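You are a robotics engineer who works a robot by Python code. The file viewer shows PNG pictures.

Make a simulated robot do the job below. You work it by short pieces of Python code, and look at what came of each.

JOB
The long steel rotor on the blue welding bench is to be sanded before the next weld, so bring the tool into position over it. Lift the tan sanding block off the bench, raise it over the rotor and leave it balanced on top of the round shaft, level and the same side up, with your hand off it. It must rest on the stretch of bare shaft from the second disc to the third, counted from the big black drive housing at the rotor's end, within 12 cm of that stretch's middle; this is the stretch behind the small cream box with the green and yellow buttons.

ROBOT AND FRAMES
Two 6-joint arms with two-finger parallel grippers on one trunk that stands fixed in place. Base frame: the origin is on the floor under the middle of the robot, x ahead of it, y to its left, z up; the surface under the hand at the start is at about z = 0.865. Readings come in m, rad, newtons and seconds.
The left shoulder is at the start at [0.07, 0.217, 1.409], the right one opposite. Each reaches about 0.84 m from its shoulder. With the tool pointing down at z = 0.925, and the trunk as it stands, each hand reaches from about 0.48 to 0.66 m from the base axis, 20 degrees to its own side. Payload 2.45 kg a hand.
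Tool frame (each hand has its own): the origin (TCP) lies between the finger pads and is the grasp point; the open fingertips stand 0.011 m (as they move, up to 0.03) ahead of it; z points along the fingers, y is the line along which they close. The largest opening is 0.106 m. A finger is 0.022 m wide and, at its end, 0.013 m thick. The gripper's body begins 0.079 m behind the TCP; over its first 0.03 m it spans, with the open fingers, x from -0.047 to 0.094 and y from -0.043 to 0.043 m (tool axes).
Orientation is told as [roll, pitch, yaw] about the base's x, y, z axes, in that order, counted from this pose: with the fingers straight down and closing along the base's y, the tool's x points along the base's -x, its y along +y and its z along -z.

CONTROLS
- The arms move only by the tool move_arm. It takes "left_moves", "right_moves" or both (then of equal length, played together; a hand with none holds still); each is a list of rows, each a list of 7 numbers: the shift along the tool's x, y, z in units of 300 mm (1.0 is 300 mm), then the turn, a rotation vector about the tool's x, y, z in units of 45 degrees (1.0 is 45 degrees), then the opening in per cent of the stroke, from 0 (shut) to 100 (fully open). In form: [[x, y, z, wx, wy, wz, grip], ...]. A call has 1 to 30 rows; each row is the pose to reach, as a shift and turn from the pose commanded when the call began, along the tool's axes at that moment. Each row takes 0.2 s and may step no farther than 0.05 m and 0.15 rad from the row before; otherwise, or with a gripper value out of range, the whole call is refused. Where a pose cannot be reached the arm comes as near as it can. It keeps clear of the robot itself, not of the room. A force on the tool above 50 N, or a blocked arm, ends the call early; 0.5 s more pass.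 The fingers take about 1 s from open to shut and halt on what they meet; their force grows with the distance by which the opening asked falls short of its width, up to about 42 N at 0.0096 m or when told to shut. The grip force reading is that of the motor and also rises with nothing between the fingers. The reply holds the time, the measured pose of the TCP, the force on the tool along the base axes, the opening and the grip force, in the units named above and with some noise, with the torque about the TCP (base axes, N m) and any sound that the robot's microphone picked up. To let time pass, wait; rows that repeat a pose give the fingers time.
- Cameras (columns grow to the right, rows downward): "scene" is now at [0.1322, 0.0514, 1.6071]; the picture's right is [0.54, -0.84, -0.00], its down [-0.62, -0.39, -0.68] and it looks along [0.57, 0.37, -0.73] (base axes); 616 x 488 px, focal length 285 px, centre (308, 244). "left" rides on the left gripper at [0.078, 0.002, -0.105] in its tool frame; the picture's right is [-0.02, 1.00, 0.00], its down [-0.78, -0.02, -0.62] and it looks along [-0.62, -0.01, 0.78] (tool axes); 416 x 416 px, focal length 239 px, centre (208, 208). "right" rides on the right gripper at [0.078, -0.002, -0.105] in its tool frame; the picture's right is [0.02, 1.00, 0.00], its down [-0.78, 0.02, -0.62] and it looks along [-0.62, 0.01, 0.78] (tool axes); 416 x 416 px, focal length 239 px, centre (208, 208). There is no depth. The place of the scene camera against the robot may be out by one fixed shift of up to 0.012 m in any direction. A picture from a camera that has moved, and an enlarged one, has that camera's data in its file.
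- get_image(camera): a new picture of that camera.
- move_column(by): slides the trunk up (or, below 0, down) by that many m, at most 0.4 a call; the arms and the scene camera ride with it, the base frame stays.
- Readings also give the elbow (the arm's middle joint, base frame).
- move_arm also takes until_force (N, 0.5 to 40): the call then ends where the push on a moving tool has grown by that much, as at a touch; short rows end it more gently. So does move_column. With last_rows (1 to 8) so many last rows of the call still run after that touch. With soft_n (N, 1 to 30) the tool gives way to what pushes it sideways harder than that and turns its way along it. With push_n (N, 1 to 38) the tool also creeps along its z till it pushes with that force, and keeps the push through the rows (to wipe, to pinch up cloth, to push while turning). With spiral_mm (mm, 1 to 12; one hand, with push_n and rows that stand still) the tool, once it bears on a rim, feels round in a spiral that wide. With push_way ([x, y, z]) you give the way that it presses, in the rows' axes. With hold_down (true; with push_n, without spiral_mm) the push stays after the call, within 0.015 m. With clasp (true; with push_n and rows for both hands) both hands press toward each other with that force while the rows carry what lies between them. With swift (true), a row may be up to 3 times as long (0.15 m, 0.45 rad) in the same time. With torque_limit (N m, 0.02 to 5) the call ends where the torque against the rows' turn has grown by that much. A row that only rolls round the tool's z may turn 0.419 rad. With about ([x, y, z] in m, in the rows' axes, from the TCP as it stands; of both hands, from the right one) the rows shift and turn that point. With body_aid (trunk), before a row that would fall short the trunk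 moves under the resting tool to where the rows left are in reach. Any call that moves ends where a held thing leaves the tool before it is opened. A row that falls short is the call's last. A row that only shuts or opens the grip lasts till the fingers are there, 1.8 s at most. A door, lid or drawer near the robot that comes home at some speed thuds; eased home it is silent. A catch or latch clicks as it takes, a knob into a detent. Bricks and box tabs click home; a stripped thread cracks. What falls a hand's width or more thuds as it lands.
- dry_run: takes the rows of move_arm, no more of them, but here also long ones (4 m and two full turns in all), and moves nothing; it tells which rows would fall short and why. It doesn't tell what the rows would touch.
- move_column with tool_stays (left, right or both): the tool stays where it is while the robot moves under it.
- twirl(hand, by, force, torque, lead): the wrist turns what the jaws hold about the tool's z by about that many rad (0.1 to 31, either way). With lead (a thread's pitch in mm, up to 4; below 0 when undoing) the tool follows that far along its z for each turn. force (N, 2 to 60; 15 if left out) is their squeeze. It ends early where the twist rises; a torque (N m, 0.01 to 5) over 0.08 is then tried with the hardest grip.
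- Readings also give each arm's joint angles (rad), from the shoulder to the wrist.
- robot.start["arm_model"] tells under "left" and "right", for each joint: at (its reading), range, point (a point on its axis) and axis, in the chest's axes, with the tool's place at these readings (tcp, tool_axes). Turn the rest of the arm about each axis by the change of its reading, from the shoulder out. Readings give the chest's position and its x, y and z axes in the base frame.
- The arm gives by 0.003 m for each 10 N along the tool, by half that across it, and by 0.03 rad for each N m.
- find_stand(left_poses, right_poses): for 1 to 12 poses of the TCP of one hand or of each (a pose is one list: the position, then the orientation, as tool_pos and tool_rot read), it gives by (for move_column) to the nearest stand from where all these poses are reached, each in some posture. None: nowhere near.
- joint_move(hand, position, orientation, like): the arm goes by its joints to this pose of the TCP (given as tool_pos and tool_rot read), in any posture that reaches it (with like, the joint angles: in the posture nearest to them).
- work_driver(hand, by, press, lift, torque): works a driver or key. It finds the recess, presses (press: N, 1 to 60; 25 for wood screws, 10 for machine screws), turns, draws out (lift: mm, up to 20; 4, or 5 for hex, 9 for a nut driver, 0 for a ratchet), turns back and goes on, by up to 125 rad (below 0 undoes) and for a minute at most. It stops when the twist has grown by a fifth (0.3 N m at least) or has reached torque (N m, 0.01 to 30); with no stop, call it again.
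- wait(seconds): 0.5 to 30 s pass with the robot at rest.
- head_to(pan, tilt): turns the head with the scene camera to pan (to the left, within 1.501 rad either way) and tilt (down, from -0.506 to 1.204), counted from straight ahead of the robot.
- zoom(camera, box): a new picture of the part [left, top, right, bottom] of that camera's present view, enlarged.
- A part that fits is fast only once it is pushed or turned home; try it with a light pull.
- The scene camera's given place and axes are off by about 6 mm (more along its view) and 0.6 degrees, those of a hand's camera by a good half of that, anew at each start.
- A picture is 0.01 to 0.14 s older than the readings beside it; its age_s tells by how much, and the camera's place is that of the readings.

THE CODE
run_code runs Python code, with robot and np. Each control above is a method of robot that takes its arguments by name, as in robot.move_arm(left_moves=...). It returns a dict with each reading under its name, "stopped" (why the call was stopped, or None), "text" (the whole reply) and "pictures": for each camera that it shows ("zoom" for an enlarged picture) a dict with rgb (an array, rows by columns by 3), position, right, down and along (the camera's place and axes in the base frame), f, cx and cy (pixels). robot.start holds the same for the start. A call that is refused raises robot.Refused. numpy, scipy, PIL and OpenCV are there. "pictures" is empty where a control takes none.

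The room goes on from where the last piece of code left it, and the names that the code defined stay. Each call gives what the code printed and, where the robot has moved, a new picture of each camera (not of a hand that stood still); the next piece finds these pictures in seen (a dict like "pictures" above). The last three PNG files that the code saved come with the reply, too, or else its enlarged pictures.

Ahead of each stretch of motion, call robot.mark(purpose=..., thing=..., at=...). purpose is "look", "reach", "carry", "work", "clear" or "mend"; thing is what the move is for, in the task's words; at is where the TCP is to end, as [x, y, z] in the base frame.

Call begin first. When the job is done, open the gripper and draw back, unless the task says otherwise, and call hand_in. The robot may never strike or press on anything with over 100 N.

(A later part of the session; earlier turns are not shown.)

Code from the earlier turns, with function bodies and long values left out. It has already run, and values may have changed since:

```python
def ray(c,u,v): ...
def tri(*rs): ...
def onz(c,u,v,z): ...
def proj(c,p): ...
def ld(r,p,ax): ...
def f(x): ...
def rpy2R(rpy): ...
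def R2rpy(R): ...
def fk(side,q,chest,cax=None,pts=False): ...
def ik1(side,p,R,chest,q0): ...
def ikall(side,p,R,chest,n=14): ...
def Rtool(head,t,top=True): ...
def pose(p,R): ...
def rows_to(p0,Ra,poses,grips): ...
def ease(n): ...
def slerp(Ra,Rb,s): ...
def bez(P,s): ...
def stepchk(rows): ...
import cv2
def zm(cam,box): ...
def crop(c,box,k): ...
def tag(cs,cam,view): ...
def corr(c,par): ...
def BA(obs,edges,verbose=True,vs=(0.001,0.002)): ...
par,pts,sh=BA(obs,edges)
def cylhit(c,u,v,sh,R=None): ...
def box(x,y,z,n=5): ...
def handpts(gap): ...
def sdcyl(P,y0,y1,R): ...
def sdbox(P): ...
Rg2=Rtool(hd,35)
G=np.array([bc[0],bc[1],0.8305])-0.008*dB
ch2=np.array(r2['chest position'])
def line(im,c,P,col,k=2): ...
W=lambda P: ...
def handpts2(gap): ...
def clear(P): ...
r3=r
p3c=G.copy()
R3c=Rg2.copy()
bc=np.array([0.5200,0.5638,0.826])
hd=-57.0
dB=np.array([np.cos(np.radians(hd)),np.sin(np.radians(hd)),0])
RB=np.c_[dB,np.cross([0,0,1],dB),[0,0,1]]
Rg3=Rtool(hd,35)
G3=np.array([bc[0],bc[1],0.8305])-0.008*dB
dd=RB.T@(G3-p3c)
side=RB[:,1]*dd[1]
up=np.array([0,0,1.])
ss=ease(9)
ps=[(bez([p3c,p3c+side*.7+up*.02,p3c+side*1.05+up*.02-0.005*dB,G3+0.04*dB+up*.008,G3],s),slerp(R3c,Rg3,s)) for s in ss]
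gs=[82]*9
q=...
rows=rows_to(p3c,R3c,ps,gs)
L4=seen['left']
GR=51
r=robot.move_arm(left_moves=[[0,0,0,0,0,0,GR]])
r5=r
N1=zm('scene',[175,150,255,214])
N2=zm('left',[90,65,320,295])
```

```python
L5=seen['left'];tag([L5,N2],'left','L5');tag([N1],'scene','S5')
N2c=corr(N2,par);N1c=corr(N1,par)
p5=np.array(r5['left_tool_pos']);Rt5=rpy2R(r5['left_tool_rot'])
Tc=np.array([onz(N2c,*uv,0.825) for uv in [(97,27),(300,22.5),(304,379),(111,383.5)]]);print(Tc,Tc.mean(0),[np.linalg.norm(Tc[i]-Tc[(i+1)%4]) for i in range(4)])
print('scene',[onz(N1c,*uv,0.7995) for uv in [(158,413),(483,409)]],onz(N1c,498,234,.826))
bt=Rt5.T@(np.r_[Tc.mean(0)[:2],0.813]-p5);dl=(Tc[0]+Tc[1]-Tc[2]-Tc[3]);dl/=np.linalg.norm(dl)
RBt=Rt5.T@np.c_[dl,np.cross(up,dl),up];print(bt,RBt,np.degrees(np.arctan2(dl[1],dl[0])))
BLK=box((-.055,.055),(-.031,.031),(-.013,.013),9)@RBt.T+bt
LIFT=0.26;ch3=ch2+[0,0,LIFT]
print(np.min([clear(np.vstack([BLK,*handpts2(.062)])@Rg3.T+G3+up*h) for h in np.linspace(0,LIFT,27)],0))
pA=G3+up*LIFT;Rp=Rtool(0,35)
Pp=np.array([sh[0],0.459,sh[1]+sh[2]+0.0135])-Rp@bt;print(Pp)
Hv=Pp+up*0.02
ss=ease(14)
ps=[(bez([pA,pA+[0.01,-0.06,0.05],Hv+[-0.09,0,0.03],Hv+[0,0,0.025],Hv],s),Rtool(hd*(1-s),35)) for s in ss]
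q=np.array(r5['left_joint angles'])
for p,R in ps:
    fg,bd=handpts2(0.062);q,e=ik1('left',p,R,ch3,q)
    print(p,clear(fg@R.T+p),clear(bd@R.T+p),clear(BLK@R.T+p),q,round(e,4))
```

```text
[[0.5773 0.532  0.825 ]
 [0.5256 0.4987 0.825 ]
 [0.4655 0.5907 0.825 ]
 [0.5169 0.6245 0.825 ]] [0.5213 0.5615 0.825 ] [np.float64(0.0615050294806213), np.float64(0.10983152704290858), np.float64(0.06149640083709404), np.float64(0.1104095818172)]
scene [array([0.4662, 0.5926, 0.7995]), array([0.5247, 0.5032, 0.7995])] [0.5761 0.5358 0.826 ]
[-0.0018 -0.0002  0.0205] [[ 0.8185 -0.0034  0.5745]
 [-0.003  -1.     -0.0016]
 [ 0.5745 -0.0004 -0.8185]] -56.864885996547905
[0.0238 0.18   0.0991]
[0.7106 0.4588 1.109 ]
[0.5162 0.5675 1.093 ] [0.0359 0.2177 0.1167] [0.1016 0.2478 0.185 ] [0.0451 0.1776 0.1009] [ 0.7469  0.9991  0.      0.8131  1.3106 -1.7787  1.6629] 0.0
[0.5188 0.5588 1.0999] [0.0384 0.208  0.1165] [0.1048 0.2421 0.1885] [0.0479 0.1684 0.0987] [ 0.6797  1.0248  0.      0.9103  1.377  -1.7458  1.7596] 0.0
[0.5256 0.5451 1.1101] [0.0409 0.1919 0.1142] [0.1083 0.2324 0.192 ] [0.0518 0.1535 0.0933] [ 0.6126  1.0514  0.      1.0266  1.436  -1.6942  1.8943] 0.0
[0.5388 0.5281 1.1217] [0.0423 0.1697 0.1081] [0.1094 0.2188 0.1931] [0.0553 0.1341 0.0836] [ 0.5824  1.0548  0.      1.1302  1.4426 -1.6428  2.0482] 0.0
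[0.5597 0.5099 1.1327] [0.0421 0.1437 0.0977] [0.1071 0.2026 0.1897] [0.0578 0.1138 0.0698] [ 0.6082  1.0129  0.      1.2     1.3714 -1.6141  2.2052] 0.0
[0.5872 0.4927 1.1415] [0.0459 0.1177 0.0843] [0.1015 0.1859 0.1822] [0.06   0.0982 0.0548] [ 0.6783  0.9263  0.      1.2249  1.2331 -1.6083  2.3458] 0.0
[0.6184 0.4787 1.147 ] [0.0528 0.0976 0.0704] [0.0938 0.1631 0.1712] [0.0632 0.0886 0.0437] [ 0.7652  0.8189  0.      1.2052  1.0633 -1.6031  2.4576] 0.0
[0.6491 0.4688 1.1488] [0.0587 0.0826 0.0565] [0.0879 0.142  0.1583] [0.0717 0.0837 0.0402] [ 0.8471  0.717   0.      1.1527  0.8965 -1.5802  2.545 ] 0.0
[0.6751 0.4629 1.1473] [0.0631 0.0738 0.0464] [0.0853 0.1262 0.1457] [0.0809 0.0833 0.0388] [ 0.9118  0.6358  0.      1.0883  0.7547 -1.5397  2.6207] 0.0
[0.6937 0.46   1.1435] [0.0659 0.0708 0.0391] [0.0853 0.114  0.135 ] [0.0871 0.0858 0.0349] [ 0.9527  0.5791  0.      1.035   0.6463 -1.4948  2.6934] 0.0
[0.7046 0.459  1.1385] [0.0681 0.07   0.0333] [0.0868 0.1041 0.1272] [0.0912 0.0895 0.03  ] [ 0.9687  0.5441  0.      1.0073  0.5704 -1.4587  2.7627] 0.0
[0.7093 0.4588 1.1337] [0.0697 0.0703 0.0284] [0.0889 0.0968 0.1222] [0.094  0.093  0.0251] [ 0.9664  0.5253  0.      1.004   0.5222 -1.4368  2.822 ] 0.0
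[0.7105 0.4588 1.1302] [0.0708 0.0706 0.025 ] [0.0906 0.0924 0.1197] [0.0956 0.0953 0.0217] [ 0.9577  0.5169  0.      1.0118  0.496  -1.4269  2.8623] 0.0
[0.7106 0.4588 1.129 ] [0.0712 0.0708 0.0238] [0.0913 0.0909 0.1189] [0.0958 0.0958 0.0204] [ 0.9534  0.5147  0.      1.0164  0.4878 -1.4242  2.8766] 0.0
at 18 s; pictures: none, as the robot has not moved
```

```python
robot.mark(purpose='carry',thing='tan sanding block',at=[float(a) for a in pA])
r=robot.move_column(by=LIFT);print(r['text']);r6=r
rows=rows_to(pA,Rg3,ps,[GR]*len(ps));print(stepchk(rows),robot.dry_run(left_moves=rows)['text'])
```

```text
time: 22.2
left_tool_pos: [0.5157, 0.571, 1.0903]
left_tool_rot: [0.002, 0.613, 2.145]
left_contact_force: [0.1, 0.9, 0.3]
left_torque: [-0.03, 0.0, -0.02]
left_finger_gap: 0.0621
left_grasp_force: 25.7
left_joint angles: [0.742, 1.007, 0.0, 0.812, 1.323, -1.787, 1.644]
left_elbow: [0.1998, 0.4687, 1.2201]
right_tool_pos: [0.6401, -0.2165, 1.4306]
right_tool_rot: [0.0, -1.145, 0.0]
right_contact_force: [-0.3, -0.1, -0.1]
right_torque: [0.0, -0.02, 0.0]
right_finger_gap: 0.1059
right_grasp_force: 0.0
right_joint angles: [1.101, 0.007, 0.0, 1.855, 0.007, -1.81, 0.003]
right_elbow: [0.3486, -0.2177, 1.213]
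trunk travel left (down, up): [-0.791, 0.149]
chest position: [0.0043, 0.0039, 1.3188]
chest axes: [[1.0, 0.0, -0.0036], [0.0, 1.0, -0.0016], [0.0036, 0.0016, 1.0]]
head pan, tilt: [0.567, 0.82]
(np.float64(0.03467218282226179), np.float64(0.11068610413629061)) every row is in reach
at 22 s; pictures: scene, right, left
```

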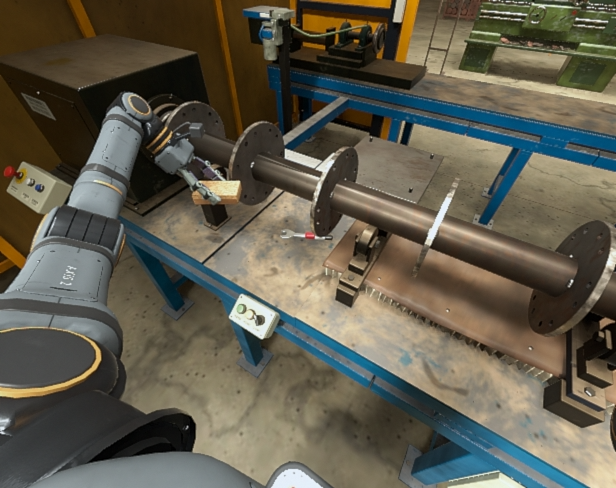

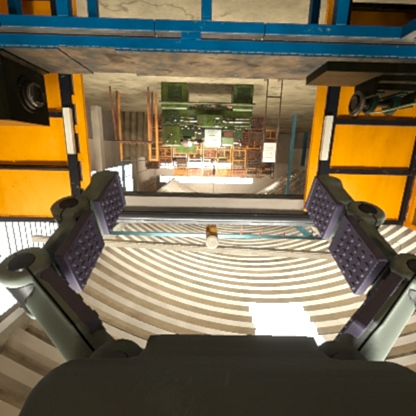

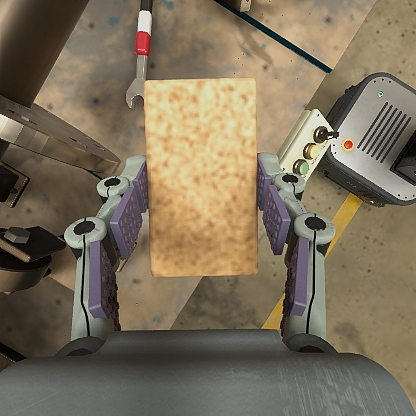

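```python
L6=seen['left'];S6=seen['scene'];tag([L6],'left','L6');tag([S6],'scene','S6')
robot.mark(purpose='carry',thing='tan sanding block, over the shaft between the second and third discs',at=[float(a) for a in Hv])
r=robot.move_arm(left_moves=rows);print(r['text']);r7=r
O1=zm('scene',[235,105,360,205]);O2=zm('left',[90,65,320,295])
```

```text
time: 25.5
left_tool_pos: [0.7088, 0.4577, 1.1294]
left_tool_rot: [-0.002, 0.608, 3.137]
left_contact_force: [-0.9, 0.2, 0.3]
left_torque: [0.02, 0.02, -0.01]
left_finger_gap: 0.0621
left_grasp_force: 25.3
left_joint angles: [0.934, 0.524, 0.0, 1.065, 0.499, -1.447, 2.89]
left_elbow: [0.2961, 0.3665, 1.1915]
right_tool_pos: [0.6386, -0.2155, 1.4314]
right_tool_rot: [0.0, -1.145, 0.0]
right_contact_force: [0.1, -1.0, -0.1]
right_torque: [0.01, -0.02, 0.02]
right_finger_gap: 0.1059
right_grasp_force: 0.1
right_joint angles: [1.103, 0.002, 0.0, 1.859, 0.002, -1.815, 0.002]
right_elbow: [0.3494, -0.2171, 1.2092]
left joints allow a turn about the tool's z of: [5.76, 0.0]
trunk travel left (down, up): [-0.791, 0.149]
chest position: [0.0046, 0.002, 1.3193]
chest axes: [[1.0, -0.0001, -0.0038], [0.0001, 1.0, -0.001], [0.0038, 0.001, 1.0]]
head pan, tilt: [0.567, 0.82]
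at 25 s; pictures: scene, left, 085_zoom.png, 086_zoom.png
```

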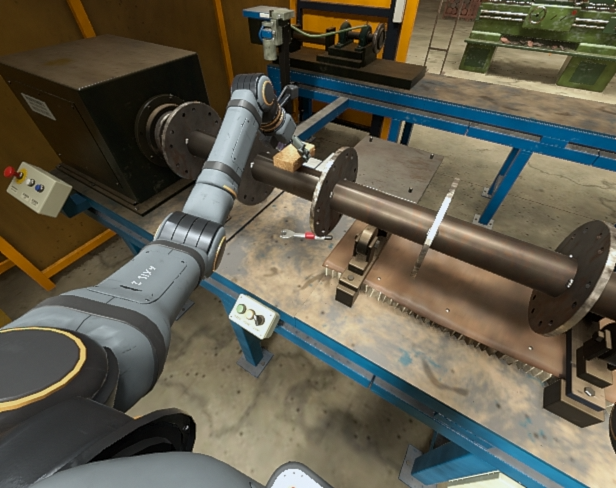

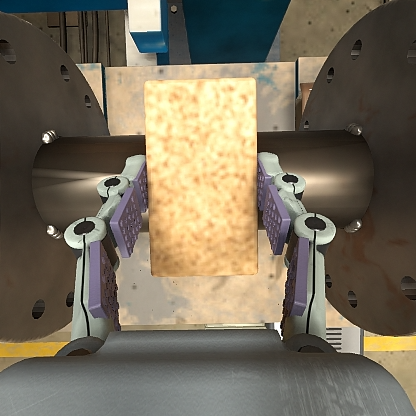

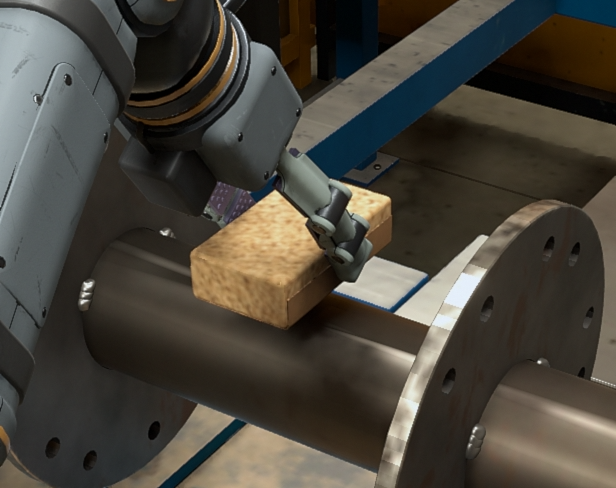

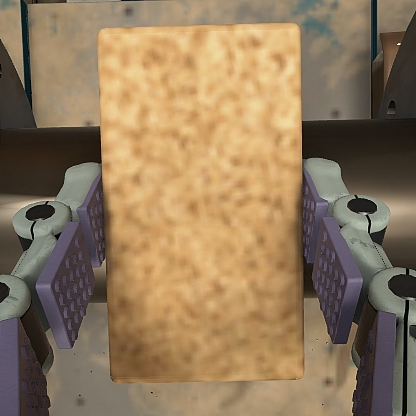

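```python
L7=seen['left'];tag([L7,O2],'left','L7');tag([O1],'scene','S7')
p7=np.array(r7['left_tool_pos']);Rt7=rpy2R(r7['left_tool_rot'])
def vedge(c,u0,u1,v0,v1):
    im=c['rgb'][v0:v1,u0:u1].astype(float).mean(1);g=np.linalg.norm(np.diff(im,axis=0),axis=1);k=int(g.argmax());a=max(k-1,0);b=min(k+2,len(g))
    return (u0+u1)/2,v0+1+(np.arange(a,b)*g[a:b]).sum()/g[a:b].sum()
far=[vedge(O2,u,u+6,110,138) for u in (45,70,90,308,330,355)]
near=[vedge(O2,u,u+4,290,312) for u in (94,100,307,312)]
bf=[vedge(O2,u,u+6,15,30) for u in (115,150,200,285)];bn=[vedge(O2,u,u+6,372,392) for u in (125,160,200,240,285)]
print(far,near,bf,bn,sep='\n')
def ang(c,uvs): 
    o=[]
    for u,v in uvs:
        d=ray(c,u,v)[1];o.append(np.arctan2(d[0],-d[2]))
    return np.array(o)
for c in (corr(O2,par),O2):
    af,an,a1,a2=[ang(c,x) for x in (far,near,bf,bn)]
    half=(af.mean()-an.mean())/2;mid=(af.mean()+an.mean())/2;dist=sh[2]/np.sin(half)
    o=c['position'];ax_=o[[0,2]]+dist*np.array([np.sin(mid),-np.cos(mid)])
    h=0.110/(np.tan(a1.mean())-np.tan(a2.mean()))
    print(af,an,a1,a2);print('cam',o,'axis',ax_,'top',ax_[1]+sh[2],'block x',o[0]+h*(np.tan(a1.mean())+np.tan(a2.mean()))/2,'block top z',o[2]-h)
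print('by hand',p7+Rt7@bt,Rt7@RBt)
O1c=corr(O1,par);O2c=corr(O2,par)
for a,b in [((192,250),(111,383)),((289,281),(304,379)),((391,196),(300,22.5))]: print(tri(ray(O1c,*a),ray(O2c,*b)))
L7c=corr(L7,par);print(cylhit(L7,32,183,sh),cylhit(L7,374,172,sh))
```

```text
[(48.0, np.float64(127.66095179431419)), (73.0, np.float64(126.98511503816428)), (93.0, np.float64(126.21417120279226)), (311.0, np.float64(120.78836785773272)), (333.0, np.float64(119.8263414952751)), (358.0, np.float64(119.30702991094603))]
[(96.0, np.float64(302.920968838776)), (102.0, np.float64(303.04655518542995)), (309.0, np.float64(298.0986739904912)), (314.0, np.float64(298.02216232160305))]
[(118.0, np.float64(27.93092871964415)), (153.0, np.float64(26.944346536733754)), (203.0, np.float64(24.960607982637963)), (288.0, np.float64(23.070897572346556))]
[(128.0, np.float64(383.00826257048203)), (163.0, np.float64(383.02417041322263)), (203.0, np.float64(381.6726463014046)), (243.0, np.float64(380.9487484025313)), (288.0, np.float64(379.70597065891985))]
[0.2365 0.2366 0.2371 0.2369 0.2377 0.2375] [-0.1631 -0.1637 -0.1623 -0.1624] [0.4284 0.4285 0.4295 0.4286] [-0.3434 -0.3449 -0.3436 -0.3437 -0.3428]
cam [0.7141 0.454  1.2585] axis [0.7223 1.0357] top 1.0800031282943507 block x 0.7207734144943335 block top z 1.1235650913815332
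[0.2424 0.2424 0.2429 0.2422 0.243  0.2427] [-0.1579 -0.1585 -0.1566 -0.1566] [0.4343 0.4342 0.4351 0.4339] [-0.3383 -0.3396 -0.3382 -0.3381 -0.337 ]
cam [0.7148 0.4561 1.2594] axis [0.7243 1.0367] top 1.0809548587752993 block x 0.7223641846166361 block top z 1.124541514905017
by hand [0.7191 0.4579 1.1116] [[ 1.      0.0005  0.004 ]
 [-0.0005  1.     -0.    ]
 [-0.004   0.      1.    ]]
(array([0.6668, 0.4885, 1.126 ]), [3.068460417850173e-05, 3.068460417854532e-05])
(array([0.6676, 0.4274, 1.1267]), [0.0008616635793839641, 0.0008616635793839873])
(array([0.7744, 0.4286, 1.1255]), [0.0006629625772997932, 0.000662962577299562])
[0.724  0.5892 1.0776] [0.7262 0.3313 1.0774]
at 25 s; pictures: none, as the robot has not moved
```

```python
H2=Hv+[0.0015,0,-0.0145]
robot.mark(purpose='carry',thing='tan sanding block, down onto the shaft',at=[float(a) for a in Hv+[0.0015,0,-0.019]])
ps=[(Hv+(H2-Hv)*s,Rp) for s in ease(4)]
r=robot.move_arm(left_moves=rows_to(Hv,Rp,ps,[GR]*4));print(r['text']);r8=r
def measure():
    O=zm('left',[90,65,320,295]);tag([O],'left','Lx');c=corr(O,par)
    far=[vedge(O,u,u+6,100,138) for u in (45,70,90,308,330,355)]
    near=[vedge(O,u,u+4,292,322) for u in (96,101,307,312)]
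    bf=[vedge(O,u,u+6,15,30) for u in (115,150,200,285)];bn=[vedge(O,u,u+6,372,392) for u in (125,160,200,240,285)]
    af,an,a1,a2=[ang(c,x) for x in (far,near,bf,bn)];print(af,an,a1,a2)
    af,an,a1,a2=[np.median(x) for x in (af,an,a1,a2)]
    half=(af-an)/2;mid=(af+an)/2;dist=sh[2]/np.sin(half)
    o=c['position'];ax_=o[[0,2]]+dist*np.array([np.sin(mid),-np.cos(mid)]);h=0.110/(np.tan(a1)-np.tan(a2));bx=o[0]+h*(np.tan(a1)+np.tan(a2))/2
    print('axis',ax_,'top',ax_[1]+sh[2],'block x',bx,'block top z',o[2]-h,'need dx',ax_[0]-bx,'gap',o[2]-h-0.026-ax_[1]-sh[2]);return O
O3=measure();O4=zm('scene',[260,130,330,186])
```

```text
time: 26.6
left_tool_pos: [0.7114, 0.4592, 1.1138]
left_tool_rot: [-0.002, 0.608, 3.137]
left_contact_force: [0.3, -0.5, -1.7]
left_torque: [0.02, 0.01, 0.01]
left_finger_gap: 0.0621
left_grasp_force: 25.2
left_joint angles: [0.913, 0.522, 0.0, 1.051, 0.503, -1.415, 2.883]
left_elbow: [0.291, 0.3649, 1.1871]
right_tool_pos: [0.6388, -0.2155, 1.4313]
right_tool_rot: [0.0, -1.145, 0.0]
right_contact_force: [0.4, -0.7, -0.1]
right_torque: [0.0, -0.05, 0.02]
right_finger_gap: 0.1059
right_grasp_force: 0.0
right_joint angles: [1.103, 0.003, 0.0, 1.859, 0.002, -1.815, 0.002]
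right_elbow: [0.3491, -0.216, 1.2098]
left joints allow a turn about the tool's z of: [5.76, 0.0]
trunk travel left (down, up): [-0.791, 0.149]
chest position: [0.0047, 0.002, 1.3193]
chest axes: [[1.0, 0.0, -0.004], [0.0, 1.0, -0.001], [0.004, 0.001, 1.0]]
head pan, tilt: [0.567, 0.82]
[0.2475 0.2485 0.2477 0.2492 0.2502 0.2495] [-0.1803 -0.1802 -0.1799 -0.1799] [0.4278 0.4279 0.4292 0.4289] [-0.3438 -0.345  -0.3427 -0.3438 -0.3431]
axis [0.7218 1.0353] top 1.0795500597546226 block x 0.7213459681460438 block top z 1.1082102527780286 need dx 0.0004862453342240336 gap 0.00266019302340597
at 27 s; pictures: scene, left, 089_zoom.png, 090_zoom.png
```

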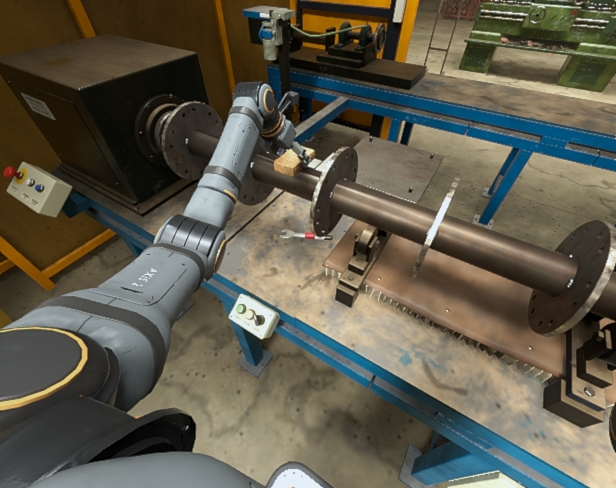

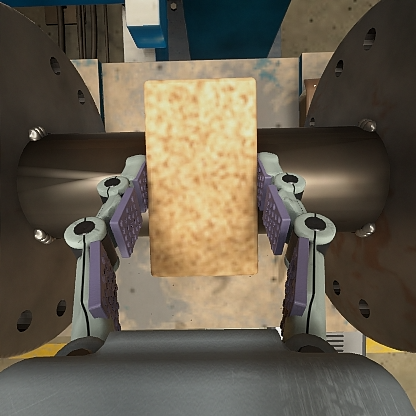

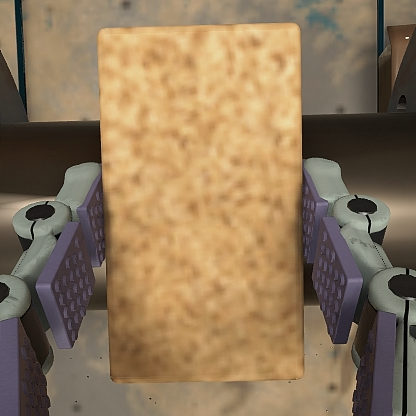

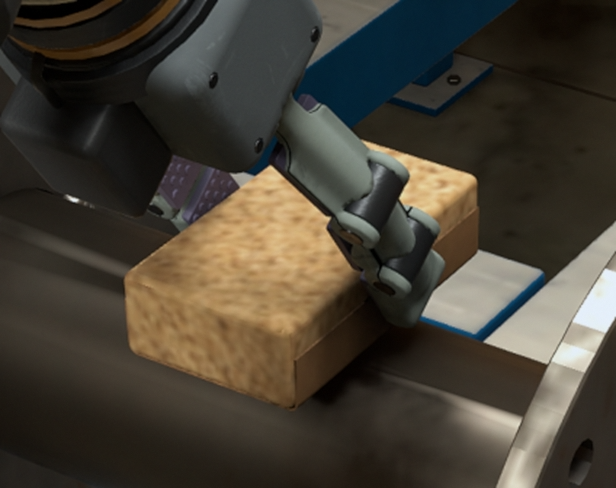

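```python
ps=[(H2+[min(i,3)/3*0.0004,0,-0.0007*i],Rp) for i in range(1,12)]
r=robot.move_arm(left_moves=rows_to(H2,Rp,ps,[GR]*len(ps)),until_force=2.5);print(r['text']);print(r['stopped']);r9=r
O5=measure();O6=zm('scene',[260,130,330,186])
```

```text
time: 29.0
left_tool_pos: [0.7119, 0.4581, 1.111]
left_tool_rot: [-0.001, 0.61, 3.136]
left_contact_force: [0.1, 0.8, 1.4]
left_torque: [0.02, -0.04, 0.02]
left_finger_gap: 0.0621
left_grasp_force: 25.7
left_joint angles: [0.908, 0.52, 0.0, 1.047, 0.503, -1.405, 2.883]
left_elbow: [0.2904, 0.3636, 1.184]
right_tool_pos: [0.6387, -0.2158, 1.4312]
right_tool_rot: [0.0, -1.145, -0.001]
right_contact_force: [-0.2, -0.2, -0.4]
right_torque: [0.0, 0.01, 0.0]
right_finger_gap: 0.1059
right_grasp_force: 0.1
right_joint angles: [1.103, 0.003, 0.0, 1.859, 0.002, -1.813, 0.002]
right_elbow: [0.3491, -0.216, 1.2098]
left joints allow a turn about the tool's z of: [5.76, 0.0]
trunk travel left (down, up): [-0.791, 0.149]
chest position: [0.0044, 0.0017, 1.3193]
chest axes: [[1.0, 0.0, -0.0037], [0.0, 1.0, -0.0008], [0.0037, 0.0008, 1.0]]
head pan, tilt: [0.567, 0.82]
stopped in row 10 (left hand): the force on the tool changed by as much as was asked; the commanded pose now lies on the row's line, as far along as the tool got
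stopped in row 10 (left hand): the force on the tool changed by as much as was asked; the commanded pose now lies on the row's line, as far along as the tool got
[0.2512 0.2504 0.2513 0.2513 0.2517 0.2519] [-0.1853 -0.1857 -0.1849 -0.1839] [0.4299 0.4299 0.4309 0.4303] [-0.3423 -0.3434 -0.3409 -0.342  -0.3512]
axis [0.7223 1.0356] top 1.079916966065642 block x 0.722389706672577 block top z 1.105180046965 need dx -0.00013799003495329476 gap -0.0007369191006421708
at 29 s; pictures: scene, left, 093_zoom.png, 094_zoom.png
```

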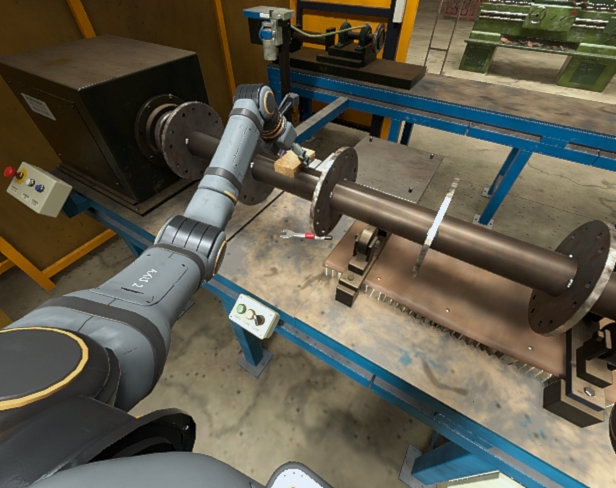

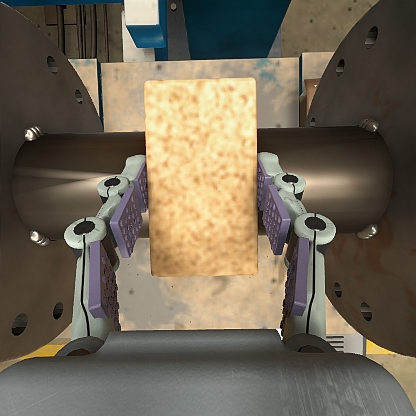

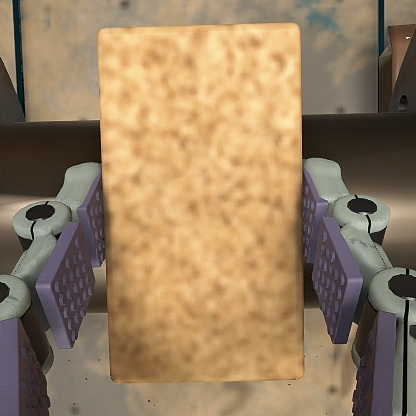

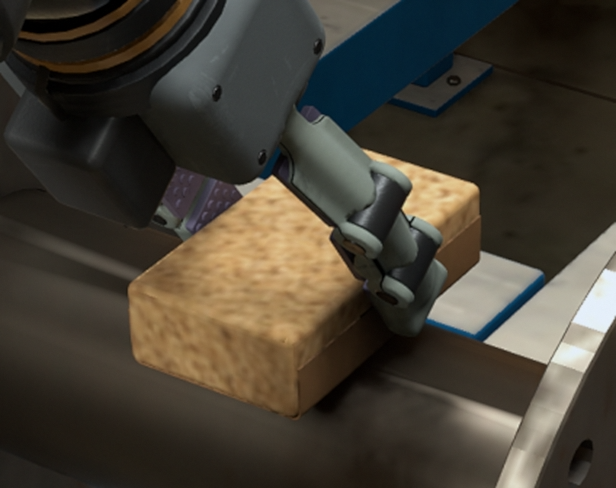

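```python
p9=np.array(r9['left_tool_pos'])
robot.mark(purpose='clear',thing='tan sanding block',at=[float(a) for a in p9])
r=robot.move_arm(left_moves=[[0,0,0,0,0,0,g] for g in (55,59,63,70,82,95)]);print(r['text']);r10=r
O7=measure();O8=zm('scene',[260,130,330,186])
```

```text
time: 31.4
left_tool_pos: [0.712, 0.4567, 1.1105]
left_tool_rot: [-0.001, 0.61, 3.136]
left_contact_force: [0.0, 0.1, -0.3]
left_mean force: [-0.18, -0.03, 0.22]
left_torque: [0.04, -0.03, 0.03]
left_finger_gap: 0.1011
left_grasp_force: 0.0
left_joint angles: [0.906, 0.518, 0.0, 1.051, 0.503, -1.405, 2.883]
left_elbow: [0.2904, 0.3636, 1.184]
right_tool_pos: [0.6387, -0.2157, 1.4313]
right_tool_rot: [0.0, -1.145, 0.0]
right_contact_force: [0.3, -0.4, 0.3]
right_mean force: [0.04, -0.19, 0.08]
right_torque: [0.01, 0.0, 0.01]
right_finger_gap: 0.1059
right_grasp_force: 0.0
right_joint angles: [1.103, 0.003, 0.0, 1.859, 0.002, -1.815, 0.002]
right_elbow: [0.3484, -0.2165, 1.2127]
left joints allow a turn about the tool's z of: [5.76, 0.0]
trunk travel left (down, up): [-0.791, 0.149]
chest position: [0.0046, 0.0018, 1.3193]
chest axes: [[1.0, 0.0, -0.0038], [0.0, 1.0, -0.0009], [0.0038, 0.0009, 1.0]]
head pan, tilt: [0.567, 0.82]
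[0.2497 0.2507 0.2497 0.2503 0.2512 0.2504] [-0.187  -0.1872 -0.1858 -0.1863] [0.4294 0.4295 0.4305 0.4298] [-0.3465 -0.3439 -0.3449 -0.3444 -0.351 ]
axis [0.721 1.035] top 1.0793040069916295 block x 0.7211403629947043 block top z 1.1046650610734987 need dx -0.00015553529066769656 gap -0.0006389459181309134
at 31 s; pictures: scene, left, 097_zoom.png, 098_zoom.png
```

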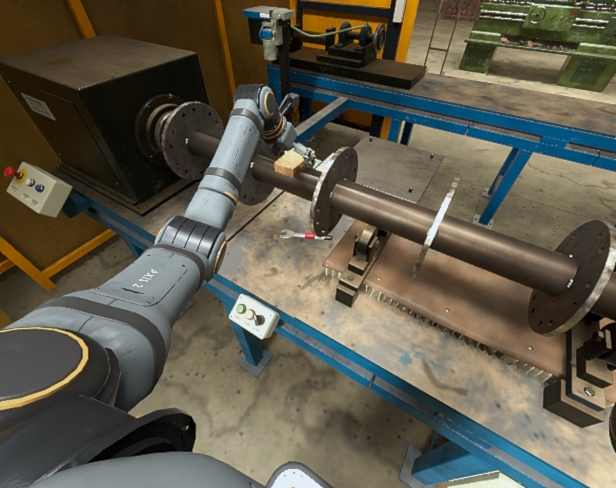

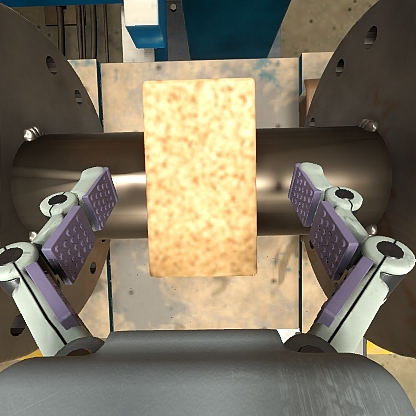

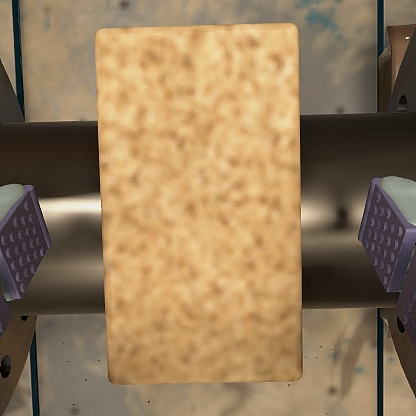

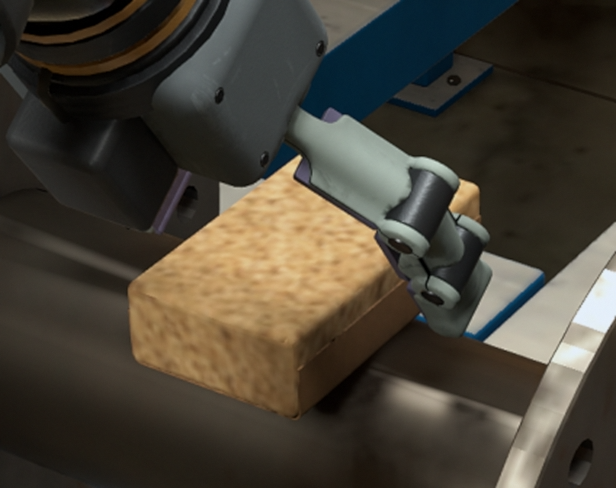

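```python
rows=[[0,0,float(-0.17*s/0.3),0,0,0,100] for s in ease(8)]
t=robot.dry_run(left_moves=rows)['text'];print(t,stepchk(rows))
if t.startswith('every row'):
    robot.mark(purpose='clear',thing='tan sanding block',at=[float(a) for a in p9-0.17*Rp[:,2]])
    r=robot.move_arm(left_moves=rows);print(r['text']);r11=r
    Q1=zm('scene',[260,130,330,186]);Q2=zm('left',[140,40,260,160])
```

```text
left hand would fall short: row 5, 6, 7, 8 (row 5: joint 6 at its end (1 is at the shoulder); short by 0.009 m and 0.0 rad; another posture of the arm reaches the last pose; with body_aid the robot looks for a place from which the rows are in reach) (np.float64(0.03252809175103264), np.float64(0.0))
at 31 s; pictures: scene
```

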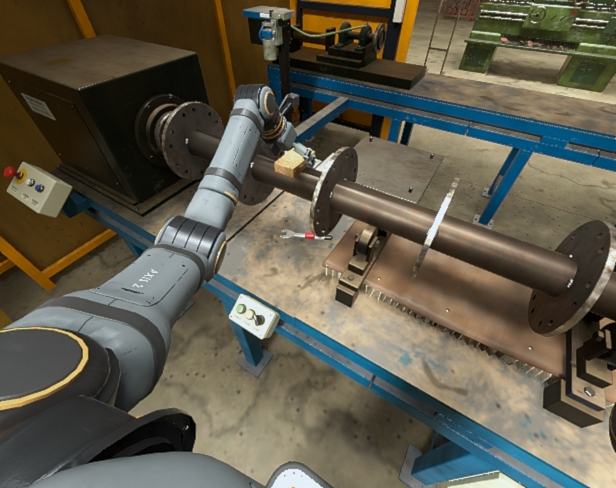

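```python
rows=[[0,0,float(-0.17*s/0.3),0,0,float(max(0,(s-0.31)/0.69)*0.33/(np.pi/4)),100] for s in ease(8)]
t=robot.dry_run(left_moves=rows)['text'];print(t,stepchk(rows))
if t.startswith('every row'):
    robot.mark(purpose='clear',thing='tan sanding block',at=[float(a) for a in p9-0.17*Rp[:,2]])
    r=robot.move_arm(left_moves=rows);print(r['text']);r11=r
    Q1=zm('scene',[260,130,330,186]);Q2=zm('left',[110,30,250,170])
```

```text
every row is in reach (np.float64(0.03252809175103264), np.float64(0.09151125556556497))
time: 33.6
left_tool_pos: [0.6147, 0.4589, 1.2494]
left_tool_rot: [-0.225, 0.575, 2.739]
left_contact_force: [-1.6, 0.2, -0.3]
left_torque: [0.02, 0.02, 0.0]
left_finger_gap: 0.106
left_grasp_force: 0.1
left_joint angles: [0.876, 0.773, 0.0, 1.515, 0.766, -1.789, 2.766]
left_elbow: [0.2503, 0.4238, 1.2061]
right_tool_pos: [0.639, -0.2155, 1.4312]
right_tool_rot: [0.0, -1.145, 0.0]
right_contact_force: [0.0, 0.4, -0.2]
right_torque: [-0.03, 0.0, -0.01]
right_finger_gap: 0.1059
right_grasp_force: 0.1
right_joint angles: [1.103, 0.003, 0.0, 1.857, 0.002, -1.813, 0.002]
right_elbow: [0.3494, -0.218, 1.2117]
left joints allow a turn about the tool's z of: [5.76, -0.175]
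trunk travel left (down, up): [-0.791, 0.149]
chest position: [0.0043, 0.002, 1.3193]
chest axes: [[1.0, 0.0, -0.0036], [0.0, 1.0, -0.001], [0.0036, 0.001, 1.0]]
head pan, tilt: [0.567, 0.82]
at 34 s; pictures: scene, left, 104_zoom.png, 105_zoom.png
```

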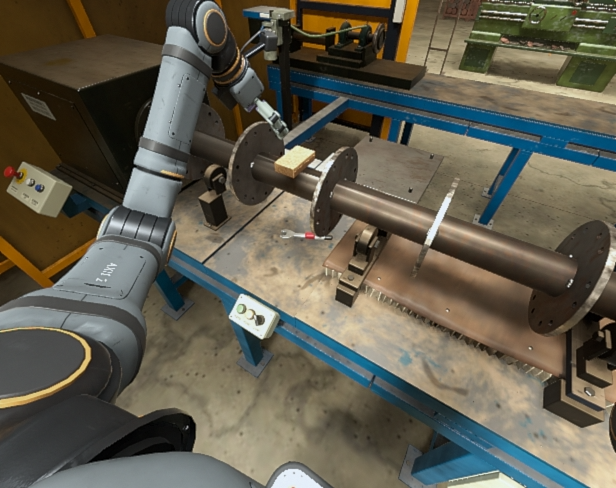

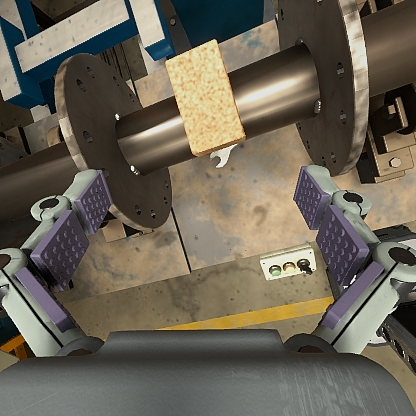

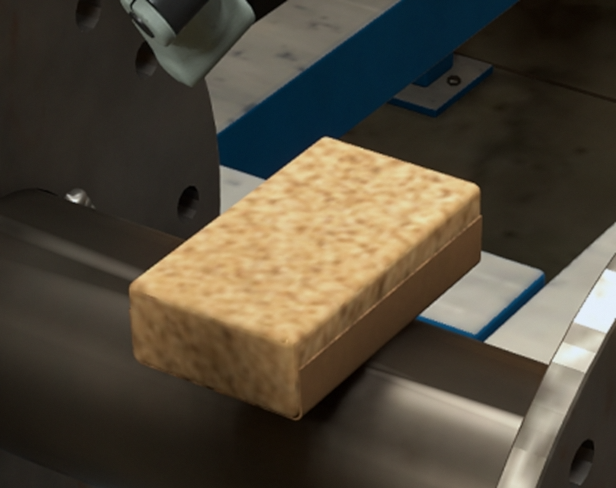

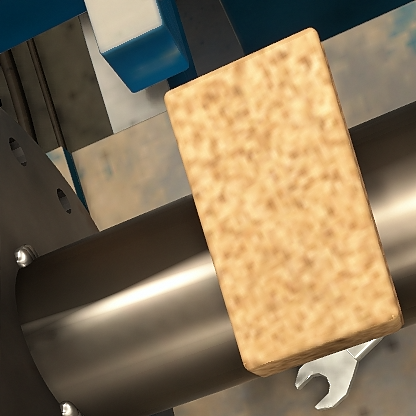

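```python
tag([Q1],'scene','Sx');tag([Q2],'left','Lx');a_,b_=corr(Q1,par),corr(Q2,par)
Tf=np.array([tri(ray(a_,*a),ray(b_,*b))[0] for a,b in [((326,136),(163,93)),((481,186),(315,26)),((298,342),(401,314)),((129,287),(247,369))]]);print(Tf,Tf.mean(0))
nrm=np.linalg.svd(Tf-Tf.mean(0))[2][2];print('tilt deg',np.degrees(np.arccos(abs(nrm[2]))),'from middle',Tf[:,1].mean()-(0.587+0.331)/2)
robot.wait(seconds=2)
Q3=zm('scene',[260,130,330,186]);Q4=zm('scene',[215,210,375,345])
g=lambda c:cv2.cvtColor(c['rgb'][130:420,120:490],cv2.COLOR_RGB2GRAY).astype(np.float32)
print(cv2.phaseCorrelate(g(Q1),g(Q3)))
tag([Q4],'scene','Sx');print(proj(corr(Q4,par),pts['wend']))
```

```text
[[0.7757 0.4886 1.1062]
 [0.7745 0.4277 1.107 ]
 [0.6671 0.4266 1.1078]
 [0.6666 0.4881 1.1065]] [0.721  0.4577 1.1069]
tilt deg 0.9940599779451069 from middle -0.0012570416080518454
((0.5954849989747686, 0.10449948747560711), 1.0187946614583334)
[443.3286 100.0005]
at 36 s; pictures: scene, 108_zoom.png, 109_zoom.png
```

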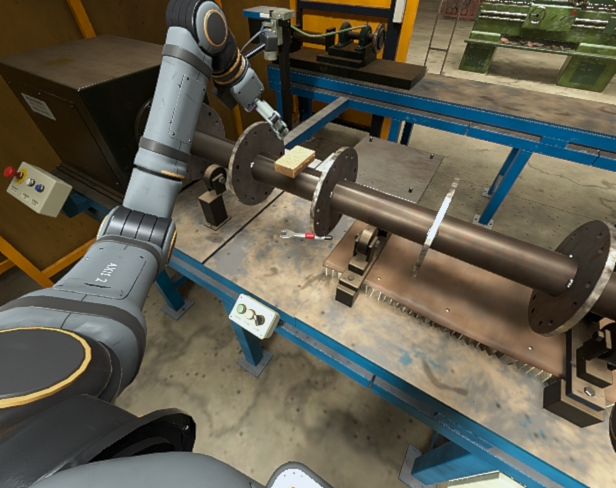

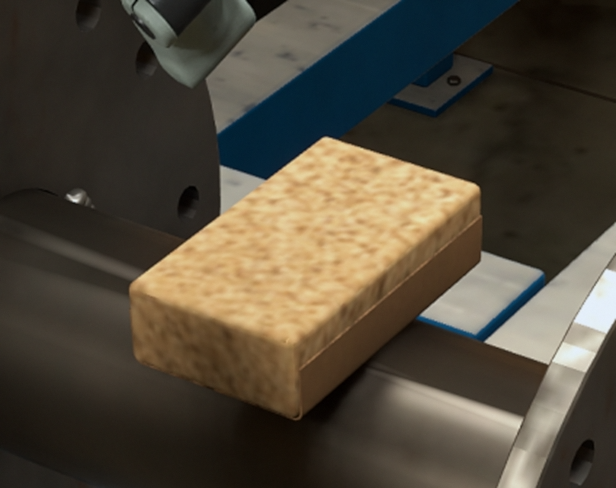

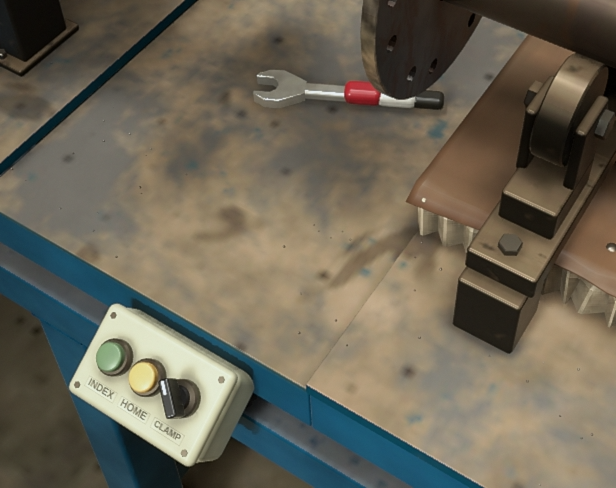

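Request:
hand_in()

```text
Handed in.
```

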